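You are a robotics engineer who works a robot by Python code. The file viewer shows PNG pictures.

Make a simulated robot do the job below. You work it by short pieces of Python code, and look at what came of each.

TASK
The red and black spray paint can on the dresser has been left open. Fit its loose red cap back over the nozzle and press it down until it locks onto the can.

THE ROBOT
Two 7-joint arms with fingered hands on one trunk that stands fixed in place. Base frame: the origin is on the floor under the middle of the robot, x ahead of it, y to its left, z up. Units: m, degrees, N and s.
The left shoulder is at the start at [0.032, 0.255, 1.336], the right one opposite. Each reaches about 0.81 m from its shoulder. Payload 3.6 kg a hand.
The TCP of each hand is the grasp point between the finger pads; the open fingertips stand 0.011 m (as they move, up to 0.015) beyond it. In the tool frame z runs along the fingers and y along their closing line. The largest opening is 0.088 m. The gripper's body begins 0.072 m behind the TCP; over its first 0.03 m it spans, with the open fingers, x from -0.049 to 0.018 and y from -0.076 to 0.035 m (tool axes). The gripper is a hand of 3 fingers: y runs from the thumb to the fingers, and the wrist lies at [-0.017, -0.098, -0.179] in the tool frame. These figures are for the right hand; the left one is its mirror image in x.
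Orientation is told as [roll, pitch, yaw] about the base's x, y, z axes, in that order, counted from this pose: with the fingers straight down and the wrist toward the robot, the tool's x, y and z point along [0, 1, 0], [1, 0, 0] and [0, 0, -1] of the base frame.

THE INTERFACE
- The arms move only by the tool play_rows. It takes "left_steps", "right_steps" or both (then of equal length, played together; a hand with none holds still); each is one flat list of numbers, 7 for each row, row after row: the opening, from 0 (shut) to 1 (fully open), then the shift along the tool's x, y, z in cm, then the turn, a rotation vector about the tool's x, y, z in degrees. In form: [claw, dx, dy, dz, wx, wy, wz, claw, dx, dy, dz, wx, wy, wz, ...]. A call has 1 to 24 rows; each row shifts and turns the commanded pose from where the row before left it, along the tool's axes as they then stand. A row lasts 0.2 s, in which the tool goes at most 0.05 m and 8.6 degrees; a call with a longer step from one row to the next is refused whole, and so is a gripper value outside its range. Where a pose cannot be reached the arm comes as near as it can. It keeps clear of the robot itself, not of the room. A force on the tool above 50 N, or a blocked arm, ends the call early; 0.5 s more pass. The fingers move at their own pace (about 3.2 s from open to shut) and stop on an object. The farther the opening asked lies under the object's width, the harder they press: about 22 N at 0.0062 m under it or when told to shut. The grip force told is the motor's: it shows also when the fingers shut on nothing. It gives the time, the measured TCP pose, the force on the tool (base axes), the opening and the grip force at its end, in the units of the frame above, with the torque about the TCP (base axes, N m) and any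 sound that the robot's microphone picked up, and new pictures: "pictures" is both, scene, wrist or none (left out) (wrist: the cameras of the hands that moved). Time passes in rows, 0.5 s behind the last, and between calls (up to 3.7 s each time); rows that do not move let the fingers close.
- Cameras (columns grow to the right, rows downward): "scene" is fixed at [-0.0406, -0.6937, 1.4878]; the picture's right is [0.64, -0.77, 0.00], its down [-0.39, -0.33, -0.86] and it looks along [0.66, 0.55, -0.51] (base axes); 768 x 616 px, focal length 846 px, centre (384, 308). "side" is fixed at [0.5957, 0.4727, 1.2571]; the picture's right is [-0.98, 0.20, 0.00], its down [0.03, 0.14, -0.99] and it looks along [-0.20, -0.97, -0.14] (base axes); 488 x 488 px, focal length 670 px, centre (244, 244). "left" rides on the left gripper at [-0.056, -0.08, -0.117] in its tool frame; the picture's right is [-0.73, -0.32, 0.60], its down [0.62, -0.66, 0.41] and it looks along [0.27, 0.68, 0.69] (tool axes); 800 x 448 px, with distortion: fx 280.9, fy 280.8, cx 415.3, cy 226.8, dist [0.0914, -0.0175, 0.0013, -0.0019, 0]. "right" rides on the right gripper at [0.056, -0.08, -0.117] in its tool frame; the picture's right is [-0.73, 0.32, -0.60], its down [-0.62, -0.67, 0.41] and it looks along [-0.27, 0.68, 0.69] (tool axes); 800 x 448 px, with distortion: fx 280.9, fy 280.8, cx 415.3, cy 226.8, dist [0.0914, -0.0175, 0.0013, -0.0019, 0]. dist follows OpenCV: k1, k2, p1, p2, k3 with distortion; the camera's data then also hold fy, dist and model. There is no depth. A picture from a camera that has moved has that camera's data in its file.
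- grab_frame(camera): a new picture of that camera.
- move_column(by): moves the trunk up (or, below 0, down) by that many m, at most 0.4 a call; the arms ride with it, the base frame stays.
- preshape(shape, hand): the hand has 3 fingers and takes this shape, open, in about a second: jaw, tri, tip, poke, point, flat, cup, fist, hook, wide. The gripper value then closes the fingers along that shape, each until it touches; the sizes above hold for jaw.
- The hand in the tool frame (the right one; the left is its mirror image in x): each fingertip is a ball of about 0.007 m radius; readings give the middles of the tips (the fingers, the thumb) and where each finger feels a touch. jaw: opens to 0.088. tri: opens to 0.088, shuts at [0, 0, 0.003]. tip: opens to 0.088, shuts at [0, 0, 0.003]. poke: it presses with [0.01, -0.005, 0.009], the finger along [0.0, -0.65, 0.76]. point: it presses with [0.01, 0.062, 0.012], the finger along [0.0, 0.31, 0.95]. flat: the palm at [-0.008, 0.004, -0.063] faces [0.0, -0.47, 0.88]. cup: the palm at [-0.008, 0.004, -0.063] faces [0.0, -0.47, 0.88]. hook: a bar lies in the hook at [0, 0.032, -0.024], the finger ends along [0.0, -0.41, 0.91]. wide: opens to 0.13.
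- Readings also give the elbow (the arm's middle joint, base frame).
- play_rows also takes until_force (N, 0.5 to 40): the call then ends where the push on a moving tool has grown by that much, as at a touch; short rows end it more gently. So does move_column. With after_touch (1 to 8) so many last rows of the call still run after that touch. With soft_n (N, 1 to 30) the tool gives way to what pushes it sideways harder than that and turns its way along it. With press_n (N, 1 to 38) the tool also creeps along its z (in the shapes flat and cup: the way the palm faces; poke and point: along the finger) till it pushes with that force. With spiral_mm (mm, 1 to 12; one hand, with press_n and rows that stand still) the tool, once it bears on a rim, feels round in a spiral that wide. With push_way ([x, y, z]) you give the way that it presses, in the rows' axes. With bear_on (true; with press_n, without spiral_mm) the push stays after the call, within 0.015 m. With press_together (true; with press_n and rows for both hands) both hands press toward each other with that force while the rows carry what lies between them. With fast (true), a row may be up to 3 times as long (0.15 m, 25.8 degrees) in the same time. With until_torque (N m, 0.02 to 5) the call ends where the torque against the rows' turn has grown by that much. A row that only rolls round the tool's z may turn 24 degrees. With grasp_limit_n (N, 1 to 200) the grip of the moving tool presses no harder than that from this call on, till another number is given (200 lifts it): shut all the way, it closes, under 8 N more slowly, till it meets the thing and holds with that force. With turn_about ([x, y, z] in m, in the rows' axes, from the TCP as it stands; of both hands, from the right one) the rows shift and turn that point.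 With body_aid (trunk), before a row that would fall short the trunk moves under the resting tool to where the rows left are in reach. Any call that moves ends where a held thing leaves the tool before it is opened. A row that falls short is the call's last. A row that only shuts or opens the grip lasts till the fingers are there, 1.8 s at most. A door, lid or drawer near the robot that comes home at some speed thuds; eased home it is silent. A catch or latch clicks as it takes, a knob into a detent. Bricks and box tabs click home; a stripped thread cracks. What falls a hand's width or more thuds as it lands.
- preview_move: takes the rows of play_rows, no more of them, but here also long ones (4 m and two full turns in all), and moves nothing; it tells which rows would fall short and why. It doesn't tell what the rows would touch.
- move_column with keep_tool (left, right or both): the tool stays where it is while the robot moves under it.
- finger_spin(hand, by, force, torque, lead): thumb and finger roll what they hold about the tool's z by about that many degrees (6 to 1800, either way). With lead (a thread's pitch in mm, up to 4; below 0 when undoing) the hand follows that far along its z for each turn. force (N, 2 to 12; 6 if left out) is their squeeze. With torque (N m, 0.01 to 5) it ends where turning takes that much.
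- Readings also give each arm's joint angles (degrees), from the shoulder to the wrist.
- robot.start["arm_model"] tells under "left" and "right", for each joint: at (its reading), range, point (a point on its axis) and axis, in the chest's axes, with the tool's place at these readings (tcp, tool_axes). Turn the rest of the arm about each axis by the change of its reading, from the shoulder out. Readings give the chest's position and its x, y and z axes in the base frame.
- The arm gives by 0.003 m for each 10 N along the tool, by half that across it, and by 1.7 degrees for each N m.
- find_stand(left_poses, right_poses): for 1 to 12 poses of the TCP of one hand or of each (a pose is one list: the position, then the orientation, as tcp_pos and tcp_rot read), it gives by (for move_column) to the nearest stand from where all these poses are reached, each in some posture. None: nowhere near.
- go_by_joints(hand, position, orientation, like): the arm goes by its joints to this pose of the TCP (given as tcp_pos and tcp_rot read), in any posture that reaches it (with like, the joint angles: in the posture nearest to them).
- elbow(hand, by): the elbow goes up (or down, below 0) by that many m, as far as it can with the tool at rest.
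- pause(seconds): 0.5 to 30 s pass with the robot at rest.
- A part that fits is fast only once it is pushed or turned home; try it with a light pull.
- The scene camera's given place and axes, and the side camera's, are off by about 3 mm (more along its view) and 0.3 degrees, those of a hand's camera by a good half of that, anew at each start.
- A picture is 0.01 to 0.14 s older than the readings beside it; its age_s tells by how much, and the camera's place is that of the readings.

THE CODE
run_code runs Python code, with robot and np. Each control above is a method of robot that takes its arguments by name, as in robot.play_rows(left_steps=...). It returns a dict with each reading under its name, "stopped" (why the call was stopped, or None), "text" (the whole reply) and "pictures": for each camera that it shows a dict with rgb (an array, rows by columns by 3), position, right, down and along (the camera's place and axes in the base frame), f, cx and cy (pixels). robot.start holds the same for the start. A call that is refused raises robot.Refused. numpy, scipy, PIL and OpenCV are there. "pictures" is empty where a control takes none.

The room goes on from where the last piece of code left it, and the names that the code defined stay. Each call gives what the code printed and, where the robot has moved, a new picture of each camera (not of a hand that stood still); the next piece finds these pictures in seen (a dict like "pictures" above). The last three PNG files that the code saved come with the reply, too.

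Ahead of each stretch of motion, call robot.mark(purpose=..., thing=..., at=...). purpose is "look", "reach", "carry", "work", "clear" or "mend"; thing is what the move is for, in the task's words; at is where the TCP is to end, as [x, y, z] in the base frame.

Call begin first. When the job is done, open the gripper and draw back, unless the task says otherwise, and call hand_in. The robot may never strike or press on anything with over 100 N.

Request:
begin()

```text
The code runs in /workdir/runs/start0.
clock: 0.0
left_tcp_pos: [0.4123, -0.0286, 1.2665]
left_tcp_rot: [0.1, 0.1, 0.1]
left_force: [-1.1, 0.5, 0.1]
left_torque: [-0.01, 0.0, -0.01]
left_grip_width: 0.0877
left_gripper_force: 0.2
left_shape: jaw
left_fingertips: [[-0.0096, 0.0506, 0.0026], [0.0098, 0.0509, 0.0034], [0.0, -0.0506, 0.0011]]
left_joint angles: [105.2, 9.2, -82.2, 107.7, -111.3, 100.3, -85.0]
left_elbow: [0.3343, 0.2767, 1.4124]
right_tcp_pos: [0.3341, -0.4648, 1.1878]
right_tcp_rot: [0.2, -0.1, 0.0]
right_force: [0.1, -0.4, 0.0]
right_torque: [0.02, -0.03, 0.01]
right_grip_width: 0.0876
right_gripper_force: 0.0
right_shape: jaw
right_fingertips: [[0.0101, 0.051, 0.0025], [-0.0103, 0.0512, 0.0032], [-0.0005, -0.0507, 0.0007]]
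right_joint angles: [3.5, 146.7, -40.8, 130.6, 43.7, 3.3, 85.6]
right_elbow: [0.0473, -0.4438, 1.5885]
trunk travel left (down, up): [-0.478, 0.279]
chest position: [0.0142, -0.0011, 1.3359]
chest axes: [[0.9995, 0.0, -0.0324], [0.0, 1.0, 0.0011], [0.0324, -0.0011, 0.9995]]
at 0 s; pictures: scene, right, left, side
```

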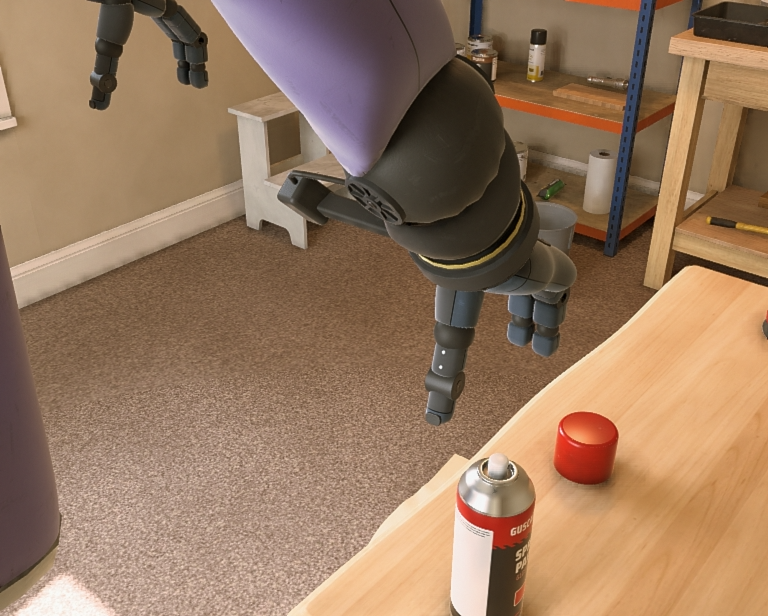

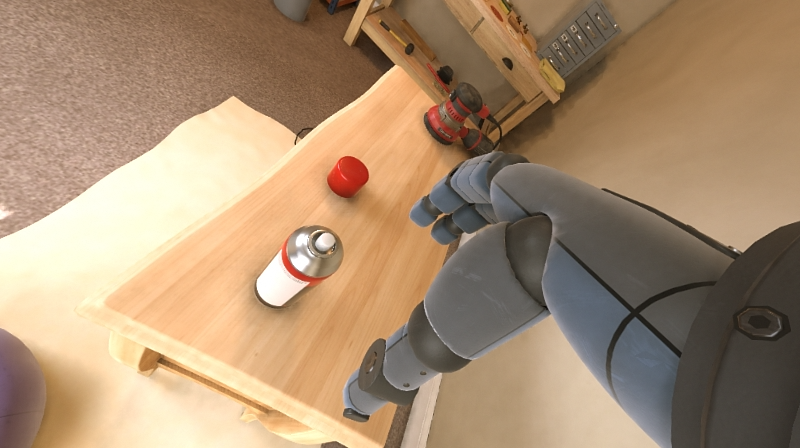

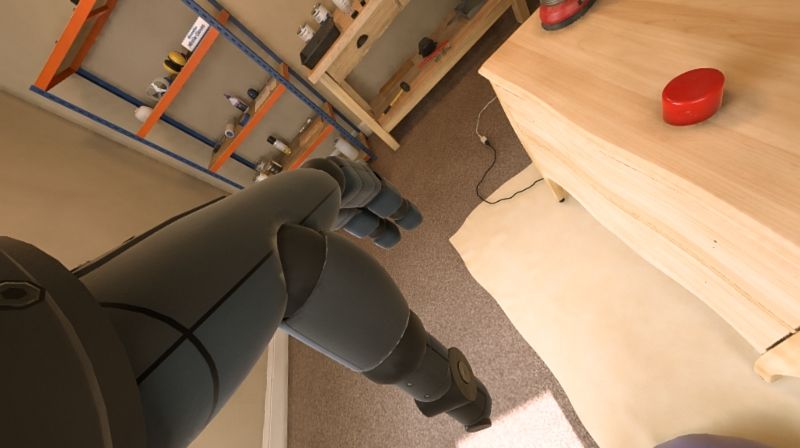

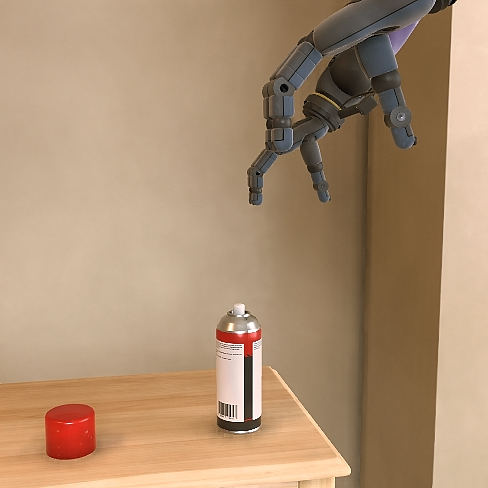

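```python
import cv2, json
from PIL import Image
S=robot.start
print(S.keys())
for k,p in S['pictures'].items():
    print(k,{a:(b if a!='rgb' else b.shape) for a,b in p.items()})
print(S['arm_model'])
def crop(p,box,s,name):
    im=Image.fromarray(p['rgb']).crop(box); im=im.resize((im.width*s,im.height*s),Image.BICUBIC); im.save(name)
P=S['pictures']
crop(P['scene'],(430,390,650,616),5,'a.png')
crop(P['side'],(190,290,290,445),7,'b.png')
crop(P['side'],(30,390,110,470),10,'c.png')
```

```text
dict_keys(['stopped', 'text', 'clock', 'left_tcp_pos', 'left_tcp_rot', 'left_force', 'left_torque', 'left_grip_width', 'left_gripper_force', 'left_shape', 'left_fingertips', 'left_joint angles', 'left_elbow', 'right_tcp_pos', 'right_tcp_rot', 'right_force', 'right_torque', 'right_grip_width', 'right_gripper_force', 'right_shape', 'right_fingertips', 'right_joint angles', 'right_elbow', 'trunk travel left (down, up)', 'chest position', 'chest axes', 'pictures', 'arm_model'])
scene {'position': array([-0.0406, -0.6937,  1.4878]), 'right': array([ 0.6425, -0.7663,  0.    ]), 'down': array([-0.39  , -0.3271, -0.8608]), 'along': array([ 0.6596,  0.5531, -0.509 ]), 'f': 846.2, 'cx': 384.0, 'cy': 308.0, 'age_s': 0.087, 'rgb': (616, 768, 3)}
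right {'position': array([ 0.2527, -0.4087,  1.305 ]), 'right': array([ 0.3175, -0.7368,  0.5969]), 'down': array([-0.6675, -0.6208, -0.4111]), 'along': array([ 0.6734, -0.2679, -0.6889]), 'f': 280.9, 'cx': 415.3, 'cy': 226.8, 'fy': 280.8, 'dist': array([ 0.0914, -0.0175,  0.0013, -0.0019,  0.    ]), 'model': 'radial', 'age_s': 0.051, 'rgb': (448, 800, 3)}
left {'position': array([ 0.3323, -0.0851,  1.3844]), 'right': array([-0.3192, -0.7338, -0.5997]), 'down': array([-0.6663,  0.6238, -0.4085]), 'along': array([ 0.6739,  0.2692, -0.6881]), 'f': 280.9, 'cx': 415.3, 'cy': 226.8, 'fy': 280.8, 'dist': array([ 0.0914, -0.0175,  0.0013, -0.0019,  0.    ]), 'model': 'radial', 'age_s': 0.027, 'rgb': (448, 800, 3)}
side {'position': array([0.5957, 0.4727, 1.2571]), 'right': array([-0.98  ,  0.1989,  0.    ]), 'down': array([ 0.0282,  0.1388, -0.9899]), 'along': array([-0.1969, -0.9701, -0.1417]), 'f': 670.4, 'cx': 244.0, 'cy': 244.0, 'age_s': 0.077, 'rgb': (488, 488, 3)}
{'left': {'at': [105.23, 9.23, -82.19, 107.69, -111.29, 100.31, -85.04], 'range': [[-66.0, 170.0], [-23.0, 147.0], [-147.0, 147.0], [2.0, 144.0], [-164.0, 164.0], [-115.0, 115.0], [-172.0, 172.0]], 'point': [[0.017, 0.1881, 0.0005], [0.017, 0.2561, 0.0005], [0.1061, 0.2712, 0.0249], [0.3174, 0.2778, 0.087], [0.3286, 0.1832, 0.1038], [0.2938, -0.0087, 0.1208], [0.3284, -0.0087, 0.078]], 'axis': [[0.0, -1.0, 0.0011], [-0.2648, 0.0011, 0.9643], [-0.9518, -0.1607, -0.2612], [0.2834, -0.1353, -0.9494], [0.1774, 0.9803, -0.0867], [0.7753, -0.085, 0.6259], [-0.6281, -0.0001, 0.7781]], 'slides': [False, False, False, False, False, False, False], 'tcp': [0.3976, -0.0255, -0.0547], 'tool_axes': [[-0.0012, 1.0, -0.0009], [0.9994, 0.0012, 0.0334], [0.0334, -0.0008, -0.9994]]}, 'right': {'at': [3.47, 146.72, -40.83, 130.62,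 43.72, 3.31, 85.64], 'range': [[-66.0, 170.0], [-23.0, 147.0], [-147.0, 147.0], [2.0, 144.0], [-164.0, 164.0], [-115.0, 115.0], [-172.0, 172.0]], 'point': [[0.017, -0.185, 0.001], [0.017, -0.2531, 0.0011], [0.0121, -0.3043, 0.0792], [0.0233, -0.4399, 0.2525], [0.0945, -0.4678, 0.1933], [0.2168, -0.4793, 0.0408], [0.2514, -0.4793, -0.002]], 'axis': [[0.0, -1.0, 0.0011], [-0.998, 0.0, -0.0627], [-0.0524, -0.5478, 0.8349], [0.6265, 0.6331, 0.4547], [0.6244, -0.0585, -0.7789], [0.7752, -0.0759, 0.6272], [0.6289, -0.001, -0.7775]], 'slides': [False, False, False, False, False, False, False], 'tcp': [0.3207, -0.4627, -0.1347], 'tool_axes': [[0.0005, 1.0, -0.0008], [0.9994, -0.0005, 0.0344], [0.0344, -0.0008, -0.9994]]}}
at 0 s; pictures: a.png, b.png, c.png
```

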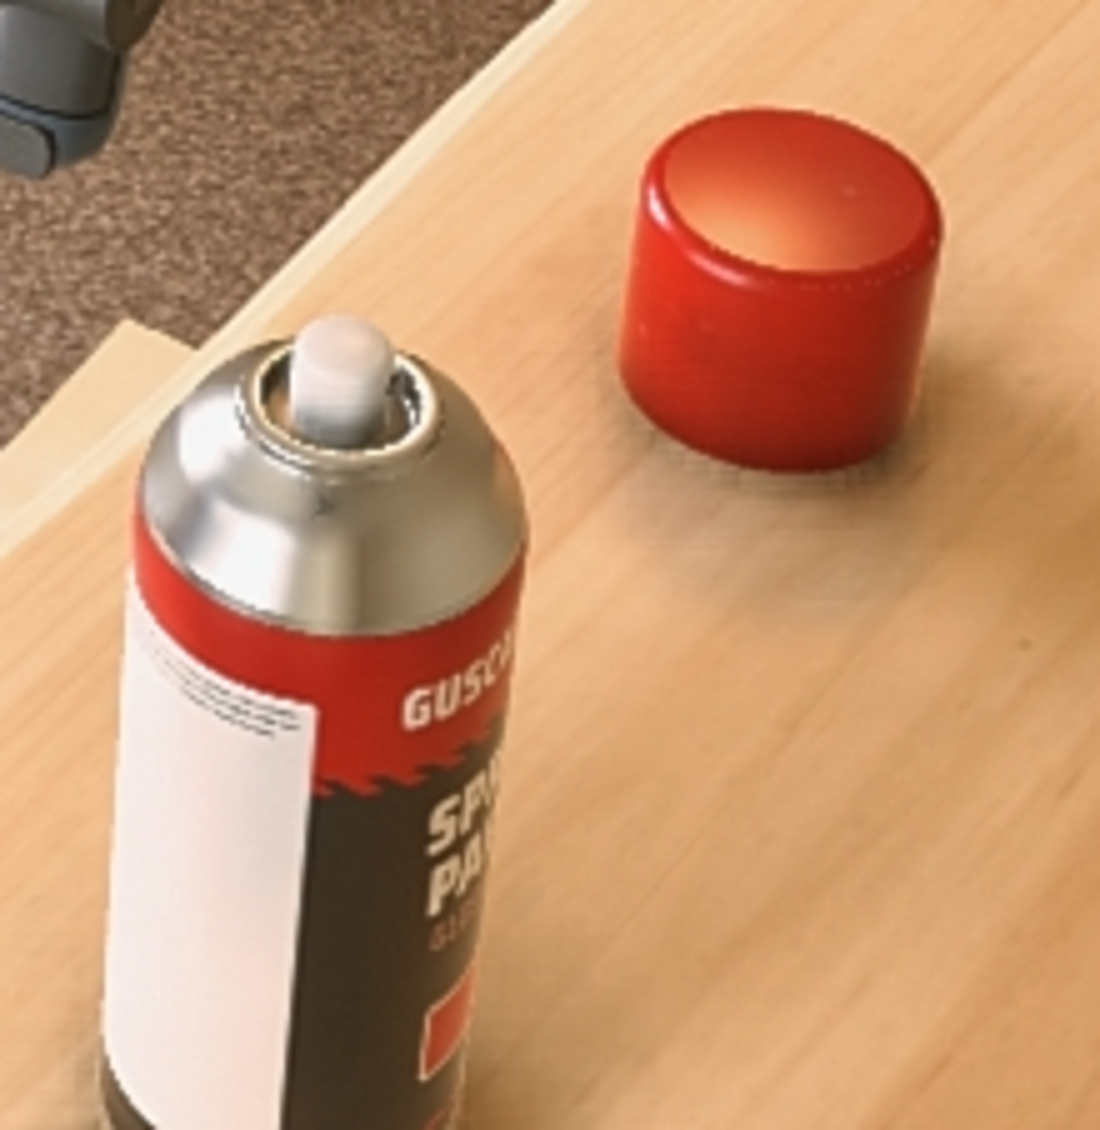

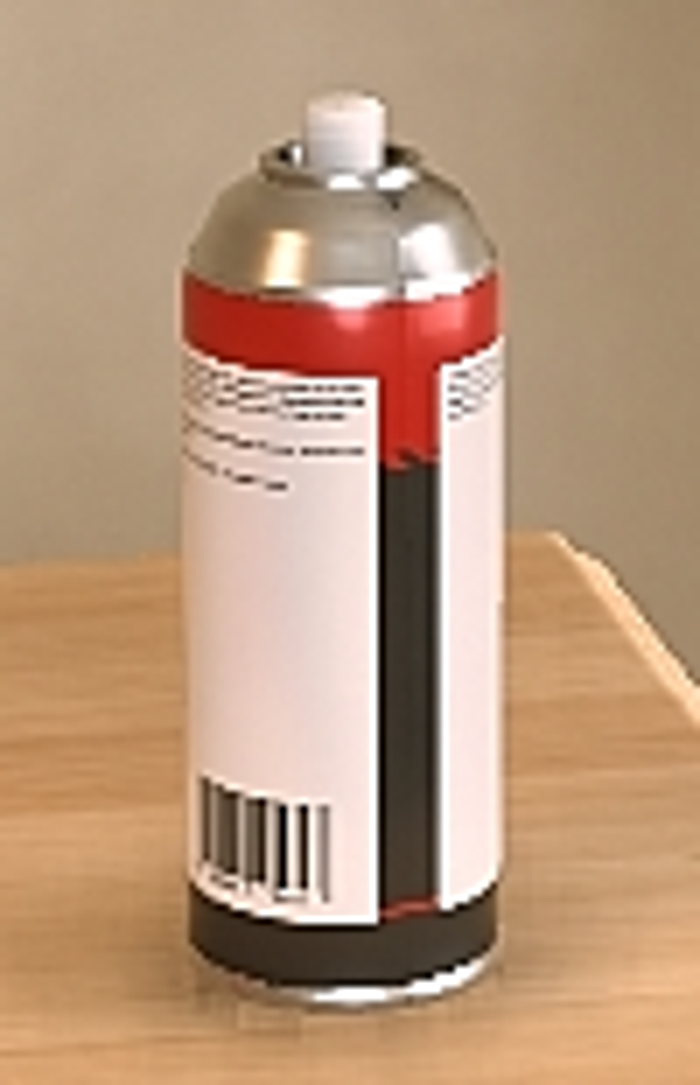

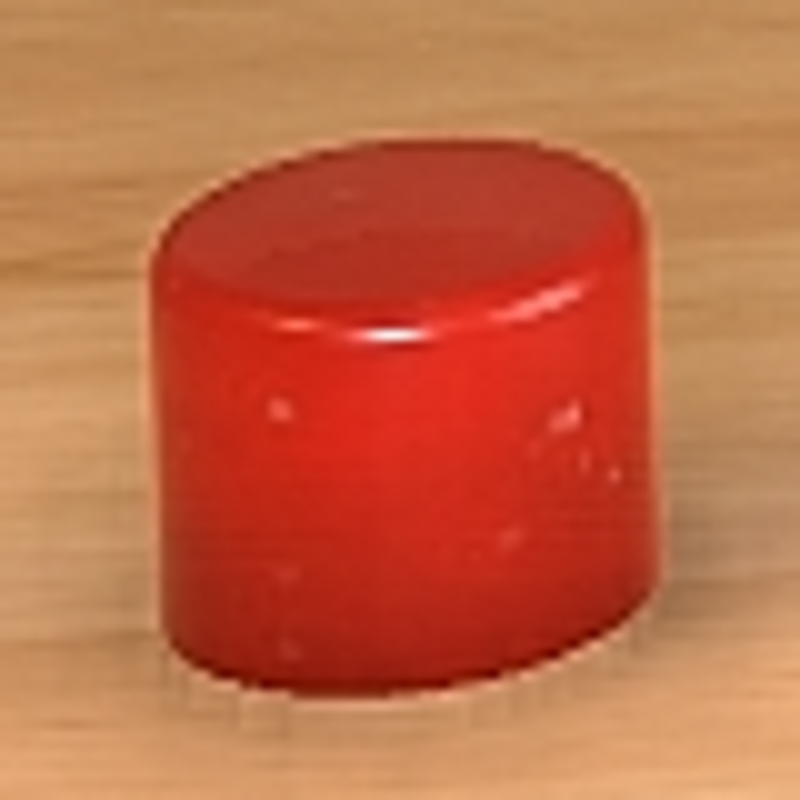

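```python
from scipy.optimize import least_squares
from scipy.spatial.transform import Rotation as Rot
def camR(p): return np.array([p['right'],p['down'],p['along']])
def K(p): return np.array([[p['f'],0,p['cx']],[0,p.get('fy',p['f']),p['cy']],[0,0,1.]])
def D(p): return np.array(p.get('dist',np.zeros(5)),float)
def proj(p,X):
    X=np.atleast_2d(X); c=(X-p['position'])@camR(p).T
    return cv2.projectPoints(c.astype(float),np.zeros(3),np.zeros(3),K(p),D(p))[0][:,0]
def ray(p,uv):
    n=cv2.undistortPointsIter(np.array([[uv]],float),K(p),D(p),None,None,(3,100,1e-9))[0,0]
    d=np.array([n[0],n[1],1])@camR(p); return d/np.linalg.norm(d)
def tri(obs):
    A=np.zeros((3,3));b=np.zeros(3)
    for p,uv in obs:
        d=ray(p,uv);M=np.eye(3)-np.outer(d,d);A+=M;b+=M@p['position']
    X=np.linalg.solve(A,b)
    return X,[np.round(proj(p,X)[0]-uv,1) for p,uv in obs]
print('nozzle top',tri([(P['scene'],(430+342/5,390+345/5)),(P['side'],(190+345/7,290+103/7))]))
print('cap top',tri([(P['scene'],(430+795/5,390+190/5)),(P['side'],(30+40,390+22.8))]))
crop(P['right'],(240,140,390,320),6,'a.png')
crop(P['left'],(640,50,750,140),8,'b.png')
```

```text
nozzle top (array([ 0.41884051, -0.42877894,  1.03908705]), [array([ 0.7, -0.7]), array([0.4, 0.4])])
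cap top (array([ 0.65303198, -0.40048448,  0.91140325]), [array([-0.2,  0.2]), array([-0.2, -0.1])])
at 0 s; pictures: a.png, b.png
```

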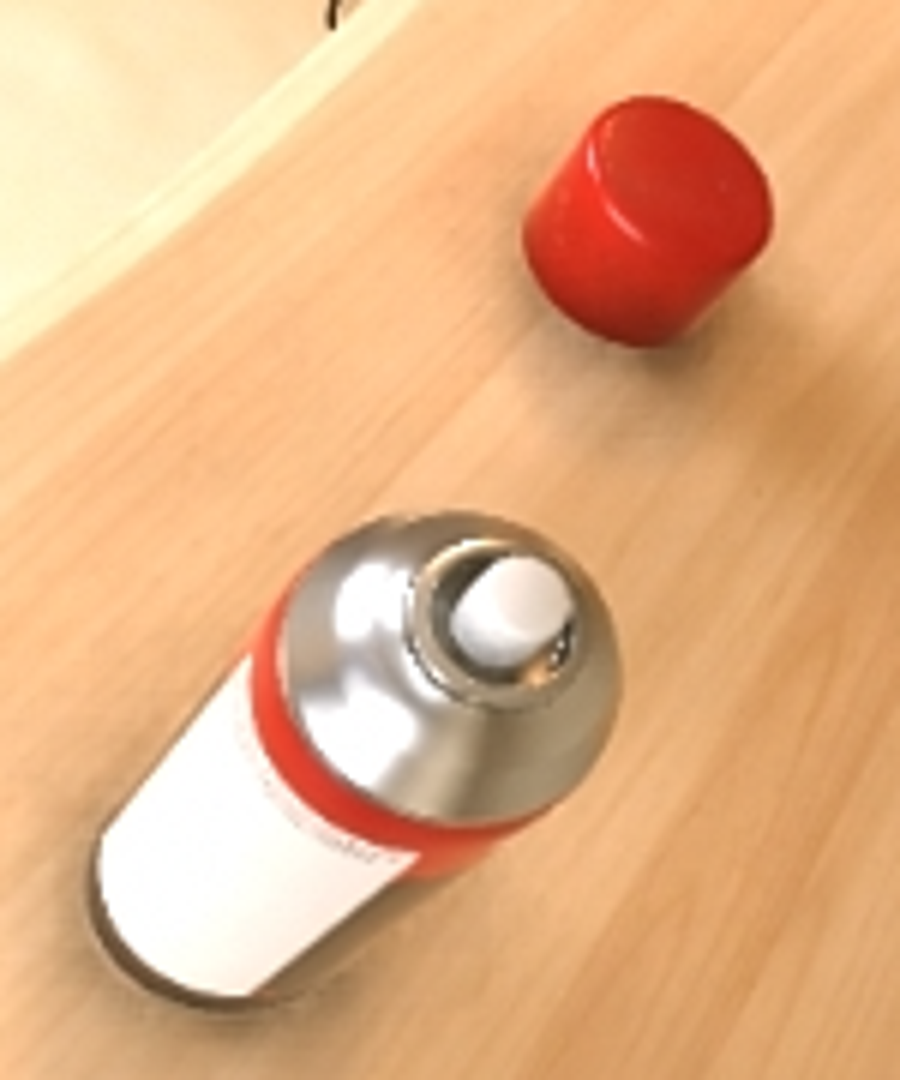

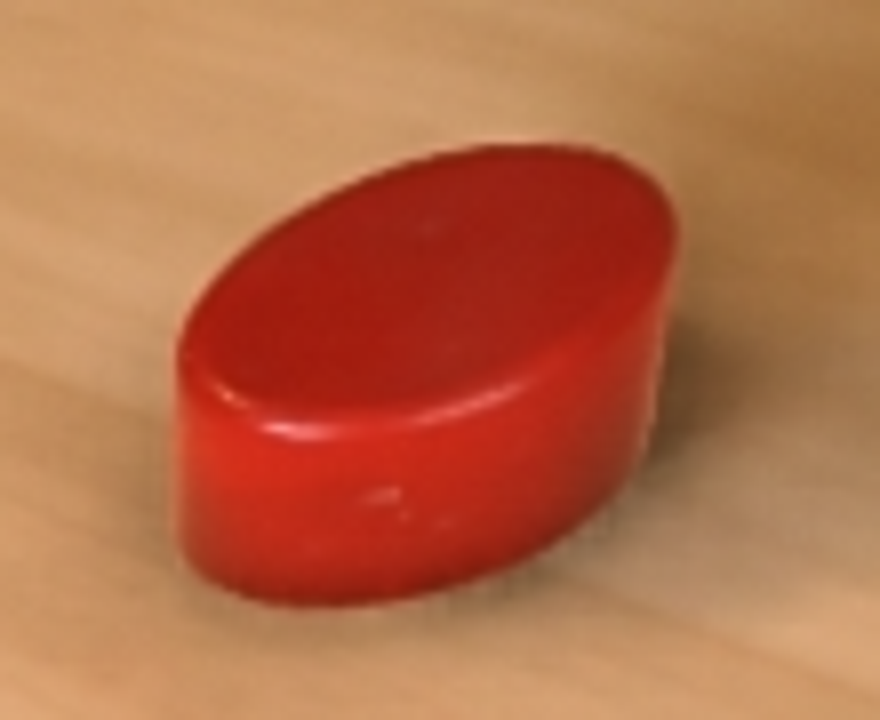

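```python
from scipy.spatial import ConvexHull
from scipy import ndimage as ndi
def red_contour(p,box,s=8):
    im=cv2.resize(p['rgb'][box[1]:box[3],box[0]:box[2]].astype(np.float32),None,fx=s,fy=s,interpolation=cv2.INTER_CUBIC)
    ratio=im[...,1]/(im[...,0]+1)
    m=(ratio<0.48).astype(np.uint8)
    m=ndi.binary_fill_holes(m).astype(np.uint8)
    c=max(cv2.findContours(m,cv2.RETR_EXTERNAL,cv2.CHAIN_APPROX_NONE)[0],key=cv2.contourArea)[:,0]
    return (c[::6]+0.5)/s+np.array(box[:2])
th=np.linspace(0,2*np.pi,90,endpoint=False)
def circ(c,r,z): return np.c_[c[0]+r*np.cos(th),c[1]+r*np.sin(th),np.full_like(th,z)]
def capmodel(x,y,z0,h,r,b=0.004):
    pts=[circ((x,y),r,z0)]
    for a in np.linspace(0,np.pi/2,5): pts.append(circ((x,y),r-b+b*np.cos(a),z0+h-b+b*np.sin(a)))
    return np.vstack(pts)
def sd_hull(uv,pts):
    H=ConvexHull(uv); return (pts@H.equations[:,:2].T+H.equations[:,2]).max(1)
boxes={'scene':(545,400,630,495),'side':(35,395,105,468),'right':(318,148,378,205),'left':(650,58,735,135)}
CC={k:red_contour(P[k],b) for k,b in boxes.items()}
for ks in [['scene','side'],['scene','side','right','left'],['right','left'],['right','side']]:
    f=lambda v:np.concatenate([sd_hull(proj(P[k],capmodel(*v)),CC[k]) for k in ks])
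    r=least_squares(f,[0.653,-0.4,0.86,0.05,0.03],loss='soft_l1',x_scale=1e-3)
    print(ks,r.x.round(4),np.std(r.fun).round(2))
# can: red band upper edge points
obs={'scene':[(430+x/5,390+y/5) for x,y in [(141,510),(160,553),(200,592),(260,622),(340,636),(400,632),(460,610),(505,572),(524,540)]],
'side':[(190+x/7,290+y/7) for x,y in [(186,270),(220,288),(280,301),(340,306),(400,302),(460,288),(497,268)]],
'right':[(240+x/6,140+y/6) for x,y in [(297,583),(280,630),(280,690),(305,750),(360,800),(420,822),(480,828),(540,812)]]}
for ks in [['scene','side'],['scene','side','right'],['right','side']]:
    f=lambda v:np.concatenate([sd_hull(proj(P[k],circ(v[:2],v[3],v[2])),np.array(obs[k])) for k in ks])
    r=least_squares(f,[0.419,-0.429,1.0,0.03],x_scale=1e-3)
    print('can shoulder',ks,r.x.round(4),np.std(r.fun).round(2))
print(tri([(P['scene'],(430+342/5,390+345/5)),(P['side'],(190+345/7,290+103/7)),(P['right'],(240+527/6,140+598/6))]))
```

```text
['scene', 'side'] [ 0.6525 -0.4006  0.8604  0.0516  0.0313] 0.34
['scene', 'side', 'right', 'left'] [ 0.651  -0.4011  0.8605  0.0514  0.0314] 1.6
['right', 'left'] [ 0.6449 -0.4001  0.8615  0.0521  0.0313] 0.51
['right', 'side'] [ 0.6526 -0.4009  0.8605  0.0511  0.0315] 0.63
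can shoulder ['scene', 'side'] [ 0.4185 -0.4289  1.0068  0.0319] 0.51
can shoulder ['scene', 'side', 'right'] [ 0.4172 -0.4292  1.0076  0.0324] 0.9
can shoulder ['right', 'side'] [ 0.4175 -0.43    1.0072  0.0333] 0.72
(array([ 0.41774769, -0.42932227,  1.03874623]), [array([0.4, 0.6]), array([1.1, 0.5]), array([ 1.1, -1.4])])
at 0 s; pictures: none, as the robot has not moved
```

```python
R0=np.array([[0,1,0],[1,0,0],[0,0,-1.]]).T
def Rof(rpy): return Rot.from_euler('xyz',rpy,degrees=True).as_matrix()@R0
def rows_from(p0,Rm0,way):
    # way: list of (claw,pos,R)
    out=[];p=np.array(p0,float);Rm=Rm0
    for c,q,Rq in way:
        d=Rm.T@(np.array(q)-p)*100; w=Rot.from_matrix(Rm.T@Rq).as_rotvec(degrees=True)
        out+= [float(c),*map(float,d),*map(float,w)]; p=np.array(q,float);Rm=Rq
    return out
for yaw in [-30,-15,0,15,30,45]:
    r=robot.find_stand(right_poses=[[0.652,-0.4005,0.895,0,0,yaw],[0.652,-0.4005,1.0,0,0,yaw],[0.418,-0.429,1.1,0,0,yaw],[0.418,-0.429,1.04,0,0,yaw]])
    print(yaw,r['text'])
p0=S['right_tcp_pos'];Rs=Rof(S['right_tcp_rot'])
way=[(1,[0.5,-0.43,1.13],Rof([0,0,0])),(1,[0.652,-0.4005,1.0],Rof([0,0,0])),(1,[0.652,-0.4005,0.895],Rof([0,0,0])),(1,[0.6,-0.4005,1.1],Rof([0,0,0])),(1,[0.418,-0.429,1.1],Rof([0,0,0])),(1,[0.418,-0.429,1.04],Rof([0,0,0]))]
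r=robot.preview_move(right_steps=rows_from(p0,Rs,way));print(r)
crop(P['side'],(230,0,460,220),5,'a.png')
crop(P['scene'],(400,220,600,440),5,'b.png')
```

```text
-30 by: -0.3
-15 by: -0.3
0 by: -0.3
15 by: -0.3
30 by: -0.4
45 by: -0.4
{'stopped': None, 'text': 'right hand would fall short: row 2, 3, 4 (row 2: joint 1, 2 at its end (1 is at the shoulder); short by 0.06 m and 0.0 degrees; another posture of the arm reaches the last pose; with body_aid the robot looks for a place from which the rows are in reach)\nright fingertips at the last pose, as now bent (base frame): [[0.467, -0.419, 1.039], [0.467, -0.439, 1.039], [0.365, -0.429, 1.041]]', 'right hand would fall short': 'row 2, 3, 4 (row 2: joint 1, 2 at its end (1 is at the shoulder); short by 0.06 m and 0.0 degrees; another posture of the arm reaches the last pose; with body_aid the robot looks for a place from which the rows are in reach)', 'right fingertips at the last pose, as now bent (base frame)': [[0.467, -0.419, 1.039], [0.467, -0.439, 1.039], [0.365, -0.429, 1.041]], 'pictures': {}}
at 0 s; pictures: scene, side, a.png, b.png
```

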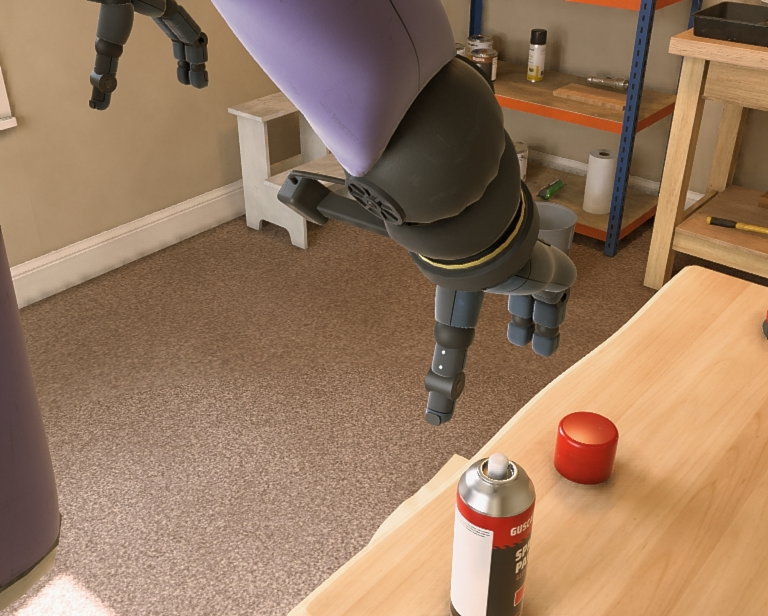

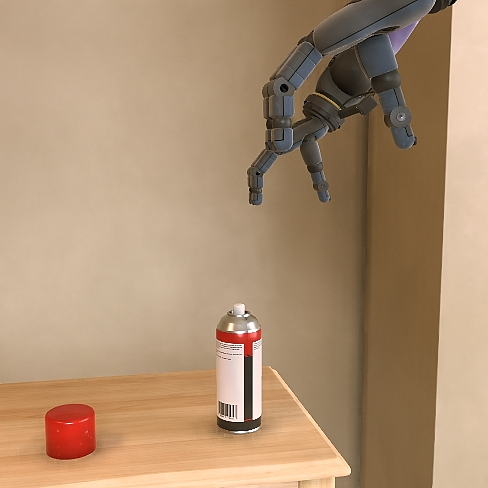

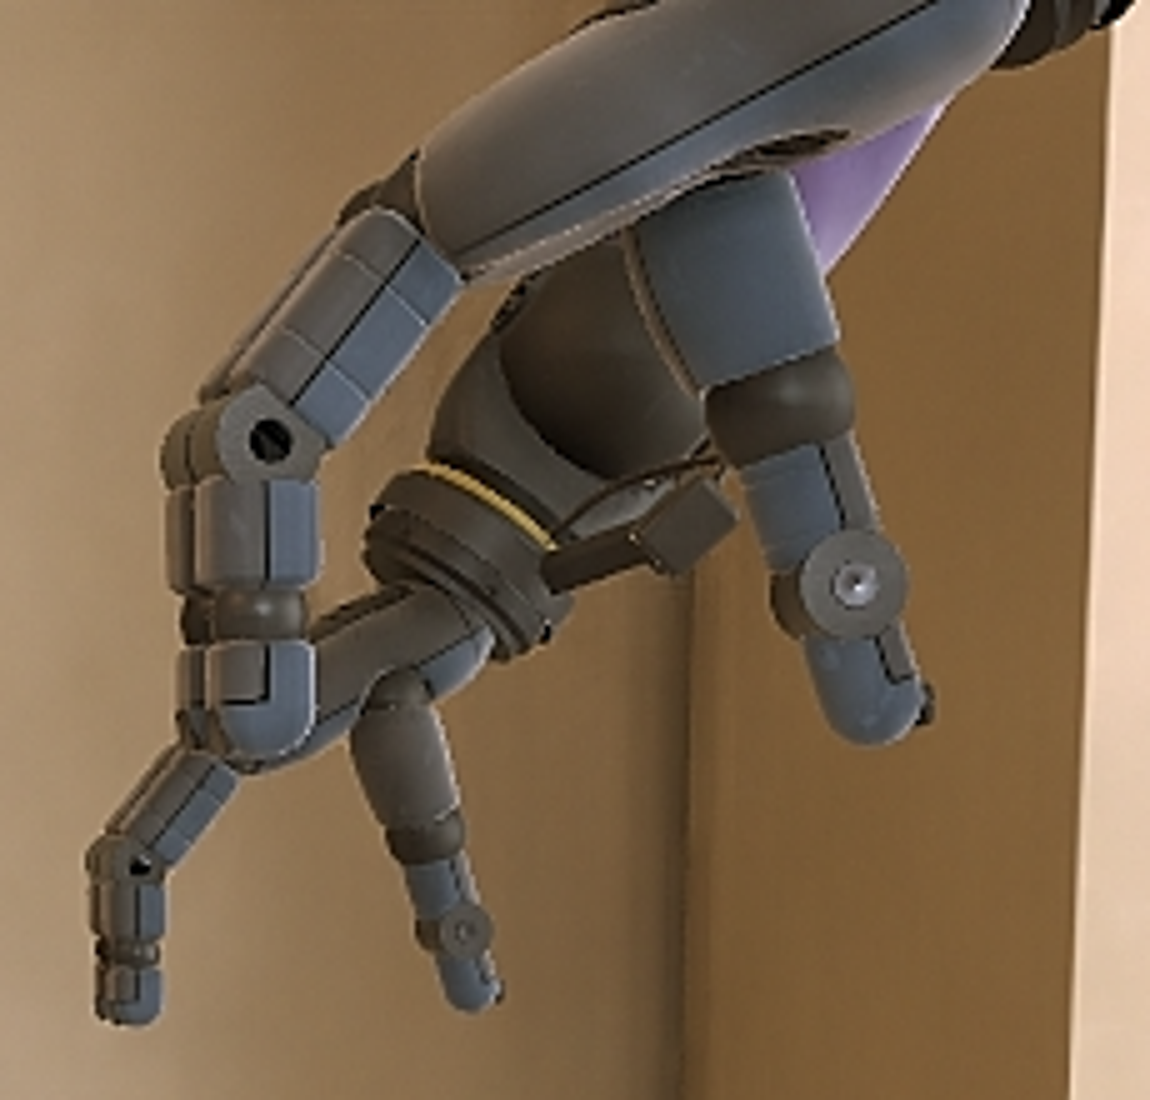

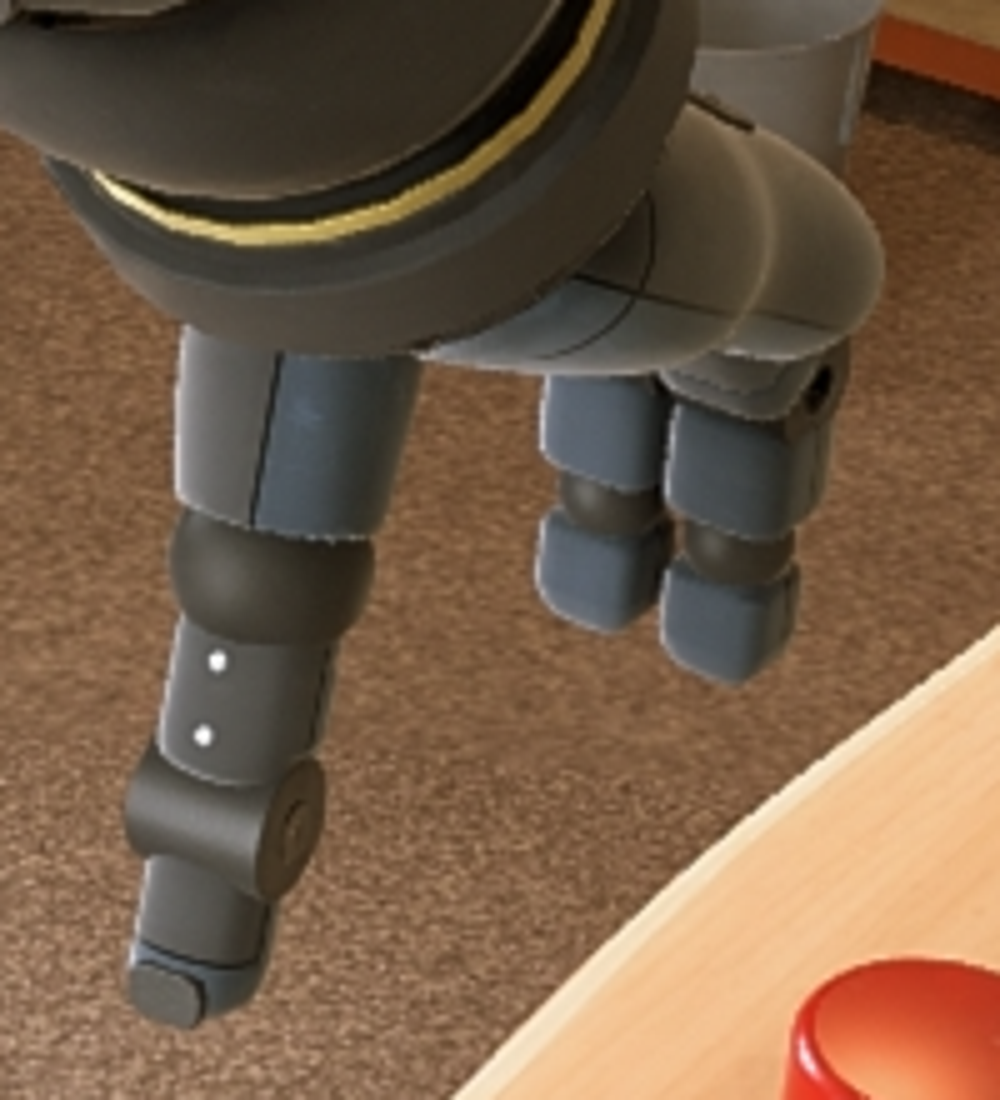

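```python
for pose in [[0.652,-0.4005,0.895,0,0,0],[0.652,-0.4005,0.895,0,0,-20],[0.652,-0.4005,0.95,0,0,-20],[0.652,-0.4005,1.0,0,0,0],[0.652,-0.4005,1.0,0,0,-20],[0.418,-0.429,1.1,0,0,0],[0.418,-0.429,1.04,0,0,0],[0.63,-0.4005,0.895,0,0,-20],[0.61,-0.4005,0.895,0,0,-20],[0.59,-0.4005,0.895,0,0,-20],[0.68,-0.4005,0.895,0,0,-20],[0.72,-0.4005,0.895,0,0,-20],[0.76,-0.4005,0.895,0,0,-20]]:
    print(pose,robot.find_stand(right_poses=[pose])['text'])
AM=S['arm_model']['right']
def fk(q,chest=None,axes=None,AM=AM):
    chest=np.array(S['chest position'] if chest is None else chest); A=np.array(S['chest axes'] if axes is None else axes).T
    Rm=np.eye(3);t=np.zeros(3);pts=[]
    for i in range(7):
        pt=np.array(AM['point'][i]);ax=np.array(AM['axis'][i])
        pts.append(Rm@pt+t)
        Ri=Rot.from_rotvec(ax/np.linalg.norm(ax)*np.radians(q[i]-AM['at'][i])).as_matrix()
        t=t+Rm@(pt-Ri@pt);Rm=Rm@Ri
    return chest+A@(Rm@np.array(AM['tcp'])+t),A@Rm@np.array(AM['tool_axes']).T,np.array([chest+A@x for x in pts])
print(fk(AM['at']))
lo,hi=np.array(AM['range']).T
def ik(pos,Rm,q0,chest=None,axes=None,w=1e-5):
    def f(q):
        p,Rq,_=fk(q,chest,axes); return np.r_[p-pos,0.2*Rot.from_matrix(Rq@Rm.T).as_rotvec(),w*(q-q0)]
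    r=least_squares(f,np.clip(q0,lo+1e-3,hi-1e-3),bounds=(lo,hi)); return r.x,np.linalg.norm(r.fun[:6])
for dz in [0,-0.1,-0.2,-0.3]:
  for yaw in [0,-20]:
    ch=np.array(S['chest position'])+[0,0,dz]
    q=np.array(AM['at'])
    for pos in [[0.652,-0.4005,0.895],[0.418,-0.429,1.04]]:
        q,e=ik(np.array(pos),Rof([0,0,yaw]),q,ch); print(dz,yaw,pos,q.round(0),round(e,4),fk(q,ch)[2][3].round(3))
```

```text
[0.652, -0.4005, 0.895, 0, 0, 0] by: -0.3
[0.652, -0.4005, 0.895, 0, 0, -20] by: -0.3
[0.652, -0.4005, 0.95, 0, 0, -20] by: -0.3
[0.652, -0.4005, 1.0, 0, 0, 0] by: -0.3
[0.652, -0.4005, 1.0, 0, 0, -20] by: -0.3
[0.418, -0.429, 1.1, 0, 0, 0] by: 0.0
[0.418, -0.429, 1.04, 0, 0, 0] by: 0.0
[0.63, -0.4005, 0.895, 0, 0, -20] by: -0.2
[0.61, -0.4005, 0.895, 0, 0, -20] by: -0.2
[0.59, -0.4005, 0.895, 0, 0, -20] by: -0.2
[0.68, -0.4005, 0.895, 0, 0, -20] by: -0.3
[0.72, -0.4005, 0.895, 0, 0, -20] by: -0.4
[0.76, -0.4005, 0.895, 0, 0, -20] by: -0.4
(array([ 0.33037537, -0.46365183,  1.1903677 ]), array([[ 4.73830000e-04,  1.00001486e+00,  2.00224000e-03],
       [ 1.00000088e+00, -5.37840000e-04,  2.99340000e-04],
       [ 2.84200000e-04,  2.00169000e-03, -1.00001574e+00]]), array([[ 0.0312239 , -0.1861011 ,  1.3361452 ],
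       [ 0.03122714, -0.25420121,  1.33617024],
       [ 0.02886003, -0.30548712,  1.41433363],
       [ 0.04566935, -0.44127775,  1.58703494],
       [ 0.11491567, -0.46911263,  1.52552697],
       [ 0.23221352, -0.48044488,  1.36912805],
       [ 0.2654095 , -0.4803978 ,  1.32522841]]))
0 0 [0.652, -0.4005, 0.895] [-66. 147.   9.  84.   1. -10. 145.] 0.1385 [ 0.287 -0.42   1.41 ]
0 0 [0.418, -0.429, 1.04] [-40. 134. -11. 116.  -8. -19. 140.] 0.0 [ 0.192 -0.484  1.476]
0 -20 [0.652, -0.4005, 0.895] [-66. 147.  11.  85.  32. -16. 130.] 0.1393 [ 0.287 -0.419  1.41 ]
0 -20 [0.418, -0.429, 1.04] [-41. 134.  -5. 120.  21. -33. 131.] 0.0 [ 0.199 -0.481  1.472]
-0.1 0 [0.652, -0.4005, 0.895] [-66. 147.  14.  76.  57.  -5.  88.] 0.0642 [ 0.288 -0.418  1.311]
-0.1 0 [0.418, -0.429, 1.04] [-17. 136. -17. 121.  48. -10.  86.] 0.0 [ 0.129 -0.477  1.434]
-0.1 -20 [0.652, -0.4005, 0.895] [-66. 147.  17.  79.  60. -17. 100.] 0.0654 [ 0.288 -0.417  1.311]
-0.1 -20 [0.418, -0.429, 1.04] [-19. 137. -12. 125.  49. -27. 106.] 0.0 [ 0.138 -0.47   1.436]
-0.2 0 [0.652, -0.4005, 0.895] [-66. 147.  24.  63. 130. -19.  10.] 0.0084 [ 0.289 -0.414  1.213]
-0.2 0 [0.418, -0.429, 1.04] [ -4. 145. -19. 119. 131. -14.  10.] 0.0 [ 0.082 -0.44   1.383]
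-0.2 -20 [0.652, -0.4005, 0.895] [-66. 147.  29.  68.  93. -29.  61.] 0.0098 [ 0.29  -0.412  1.214]
-0.2 -20 [0.418, -0.429, 1.04] [ -4. 144. -13. 123.  89. -27.  70.] 0.0 [ 0.082 -0.444  1.38 ]
-0.3 0 [0.652, -0.4005, 0.895] [-60. 143.  37.  60. 121. -37.  11.] 0.0 [ 0.272 -0.428  1.137]
-0.3 0 [0.418, -0.429, 1.04] [-22. 101.  51. 110.  92. -80.  29.] 0.0 [ 0.08  -0.557  1.102]
-0.3 -20 [0.652, -0.4005, 0.895] [-58. 147.  33.  64. 105. -41.  47.] 0.0 [ 0.277 -0.411  1.151]
-0.3 -20 [0.418, -0.429, 1.04] [  7. 134.   1. 114. 105. -51.  50.] 0.0 [ 0.041 -0.478  1.255]
at 0 s; pictures: scene, side
```

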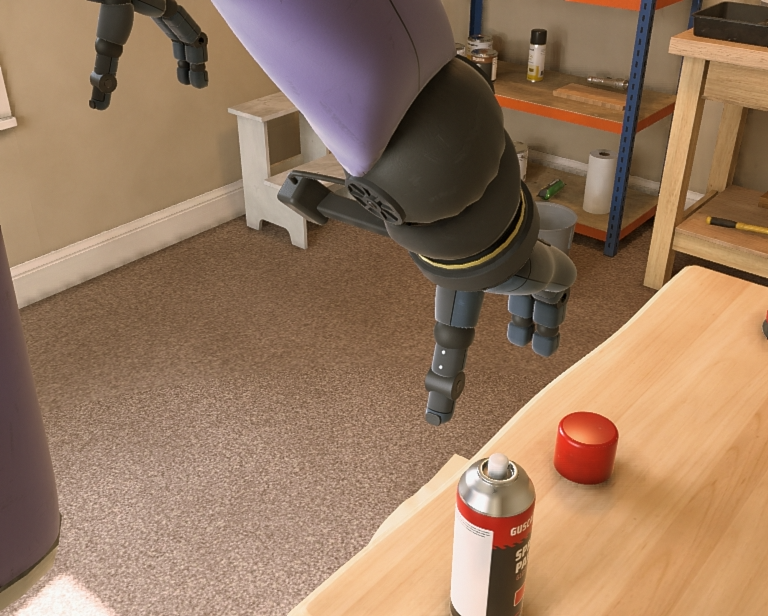

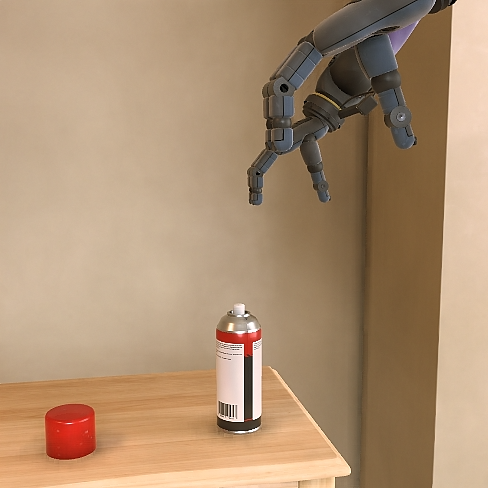

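```python
for pos,yaw in [([0.652,-0.4005,0.895],0),([0.652,-0.4005,0.895],-15),([0.652,-0.4005,1.0],0),([0.652,-0.4005,1.12],0),([0.652,-0.4005,1.2],0),([0.652,-0.4005,1.25],0),([0.64,-0.4005,1.27],0)]:
    r=robot.preview_move(right_steps=rows_from(p0,Rs,[(1,pos,Rof([0,0,yaw]))]));print(pos,yaw,r['text'].split('\n')[0])
for dz in [0,-0.1,-0.15,-0.2]:
  for yaw in [0,-20]:
    ch=np.array(S['chest position'])+[0,0,dz]
    q=np.array([80,30,-80,50,-100,80,80.])
    for pos in [[0.652,-0.4005,0.895],[0.418,-0.429,1.04]]:
        q,e=ik(np.array(pos),Rof([0,0,yaw]),q,ch); print(dz,yaw,pos,q.round(0),round(e,4),fk(q,ch)[2][3].round(3))
def onplane(p,uv,z):
    d=ray(p,uv);return p['position']+d*(z-p['position'][2])/d[2]
for k,uv in [('side',(350,468)),('side',(270,366)),('right',(78,308)),('right',(397,66)),('scene',(690,267)),('scene',(560,375)),('scene',(470,462)),('scene',(300,605))]:
    print(k,onplane(P[k],uv,0.86).round(3))
```

```text
[0.652, -0.4005, 0.895] 0 right hand would fall short: row 1 (row 1: joint 1 at its end (1 is at the shoulder); short by 0.143 m and 0.0 degrees; another posture of the arm reaches the last pose; with body_aid the robot looks for a place from which the rows are in reach)
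[0.652, -0.4005, 0.895] -15 right hand would fall short: row 1 (row 1: joint 1, 2 at its end (1 is at the shoulder); short by 0.14 m and 5.0 degrees; another posture of the arm reaches the last pose; with body_aid the robot looks for a place from which the rows are in reach)
[0.652, -0.4005, 1.0] 0 right hand would fall short: row 1 (row 1: joint 2 at its end (1 is at the shoulder); short by 0.101 m and 0.0 degrees; another posture of the arm reaches the last pose; with body_aid the robot looks for a place from which the rows are in reach)
[0.652, -0.4005, 1.12] 0 right hand would fall short: row 1 (row 1: joint 2, 7 at its end (1 is at the shoulder); short by 0.12 m and 1.0 degrees; another posture of the arm reaches the last pose; with body_aid the robot looks for a place from which the rows are in reach)
[0.652, -0.4005, 1.2] 0 right hand would fall short: row 1 (row 1: joint 2, 7 at its end (1 is at the shoulder); short by 0.151 m and 1.0 degrees; another posture of the arm reaches the last pose; with body_aid the robot looks for a place from which the rows are in reach)
[0.652, -0.4005, 1.25] 0 right hand would fall short: row 1 (row 1: joint 2, 7 at its end (1 is at the shoulder); short by 0.166 m and 1.0 degrees; another posture of the arm reaches the last pose; with body_aid the robot looks for a place from which the rows are in reach)
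[0.64, -0.4005, 1.27] 0 right hand would fall short: row 1 (row 1: joint 2, 7 at its end (1 is at the shoulder); short by 0.163 m and 1.0 degrees; another posture of the arm reaches the last pose; with body_aid the robot looks for a place from which the rows are in reach)
0 0 [0.652, -0.4005, 0.895] [ 63.  21. -71.  11. -91.  29. 160.] 0.0038 [ 0.301 -0.338  1.2  ]
0 0 [0.418, -0.429, 1.04] [ 74.  35. -58.   2. -85.  83. 134.] 0.1696 [ 0.292 -0.414  1.269]
0 -20 [0.652, -0.4005, 0.895] [  65.   15. -147.    2.  -16.   25.  172.] 0.0247 [ 0.293 -0.322  1.178]
0 -20 [0.418, -0.429, 1.04] [  78.   30. -135.    2.  -28.   79.  163.] 0.1853 [ 0.299 -0.393  1.252]
-0.1 0 [0.652, -0.4005, 0.895] [  93.   30. -147.   45.  -36.   19.  172.] 0.0057 [ 0.309 -0.397  1.22 ]
-0.1 0 [0.418, -0.429, 1.04] [-22. 146. -21. 121. -25.  -7. 166.] 0.0 [ 0.157 -0.436  1.458]
-0.1 -20 [0.652, -0.4005, 0.895] [  76.   17. -147.    2.  -20.   41.  172.] 0.0423 [ 0.316 -0.33   1.13 ]
-0.1 -20 [0.418, -0.429, 1.04] [  93.   30. -137.    2.  -36.   92.  167.] 0.1927 [ 0.312 -0.392  1.22 ]
-0.15 0 [0.652, -0.4005, 0.895] [ 100.   32. -147.   49.  -37.   23.  172.] 0.0119 [ 0.303 -0.408  1.202]
-0.15 0 [0.418, -0.429, 1.04] [ 151.   88. -147.  101.  -75.   55.  172.] 0.0809 [ 0.065 -0.566  1.195]
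-0.15 -20 [0.652, -0.4005, 0.895] [  81.   17. -147.    2.  -22.   48.  172.] 0.0502 [ 0.324 -0.333  1.108]
-0.15 -20 [0.418, -0.429, 1.04] [ 100.   29. -137.    2.  -40.   97.  169.] 0.1907 [ 0.314 -0.389  1.205]
-0.2 0 [0.652, -0.4005, 0.895] [ 107.   34. -147.   51.  -38.   28.  172.] 0.0163 [ 0.297 -0.414  1.181]
-0.2 0 [0.418, -0.429, 1.04] [ 157.   83. -147.   98.  -70.   62.  172.] 0.0835 [ 0.076 -0.562  1.175]
-0.2 -20 [0.652, -0.4005, 0.895] [  87.   18. -147.    2.  -24.   55.  172.] 0.0553 [ 0.33  -0.334  1.086]
-0.2 -20 [0.418, -0.429, 1.04] [ 107.   28. -138.    2.  -43.  102.  170.] 0.1847 [ 0.311 -0.384  1.19 ]
side [ 0.308 -0.277  0.86 ]
side [ 0.312 -0.684  0.86 ]
right [ 0.299 -0.293  0.86 ]
right [ 1.172 -0.297  0.86 ]
scene [ 1.183 -0.302  0.86 ]
scene [ 0.789 -0.294  0.86 ]
scene [ 0.576 -0.302  0.86 ]
scene [ 0.315 -0.296  0.86 ]
at 0 s; pictures: scene, side
```

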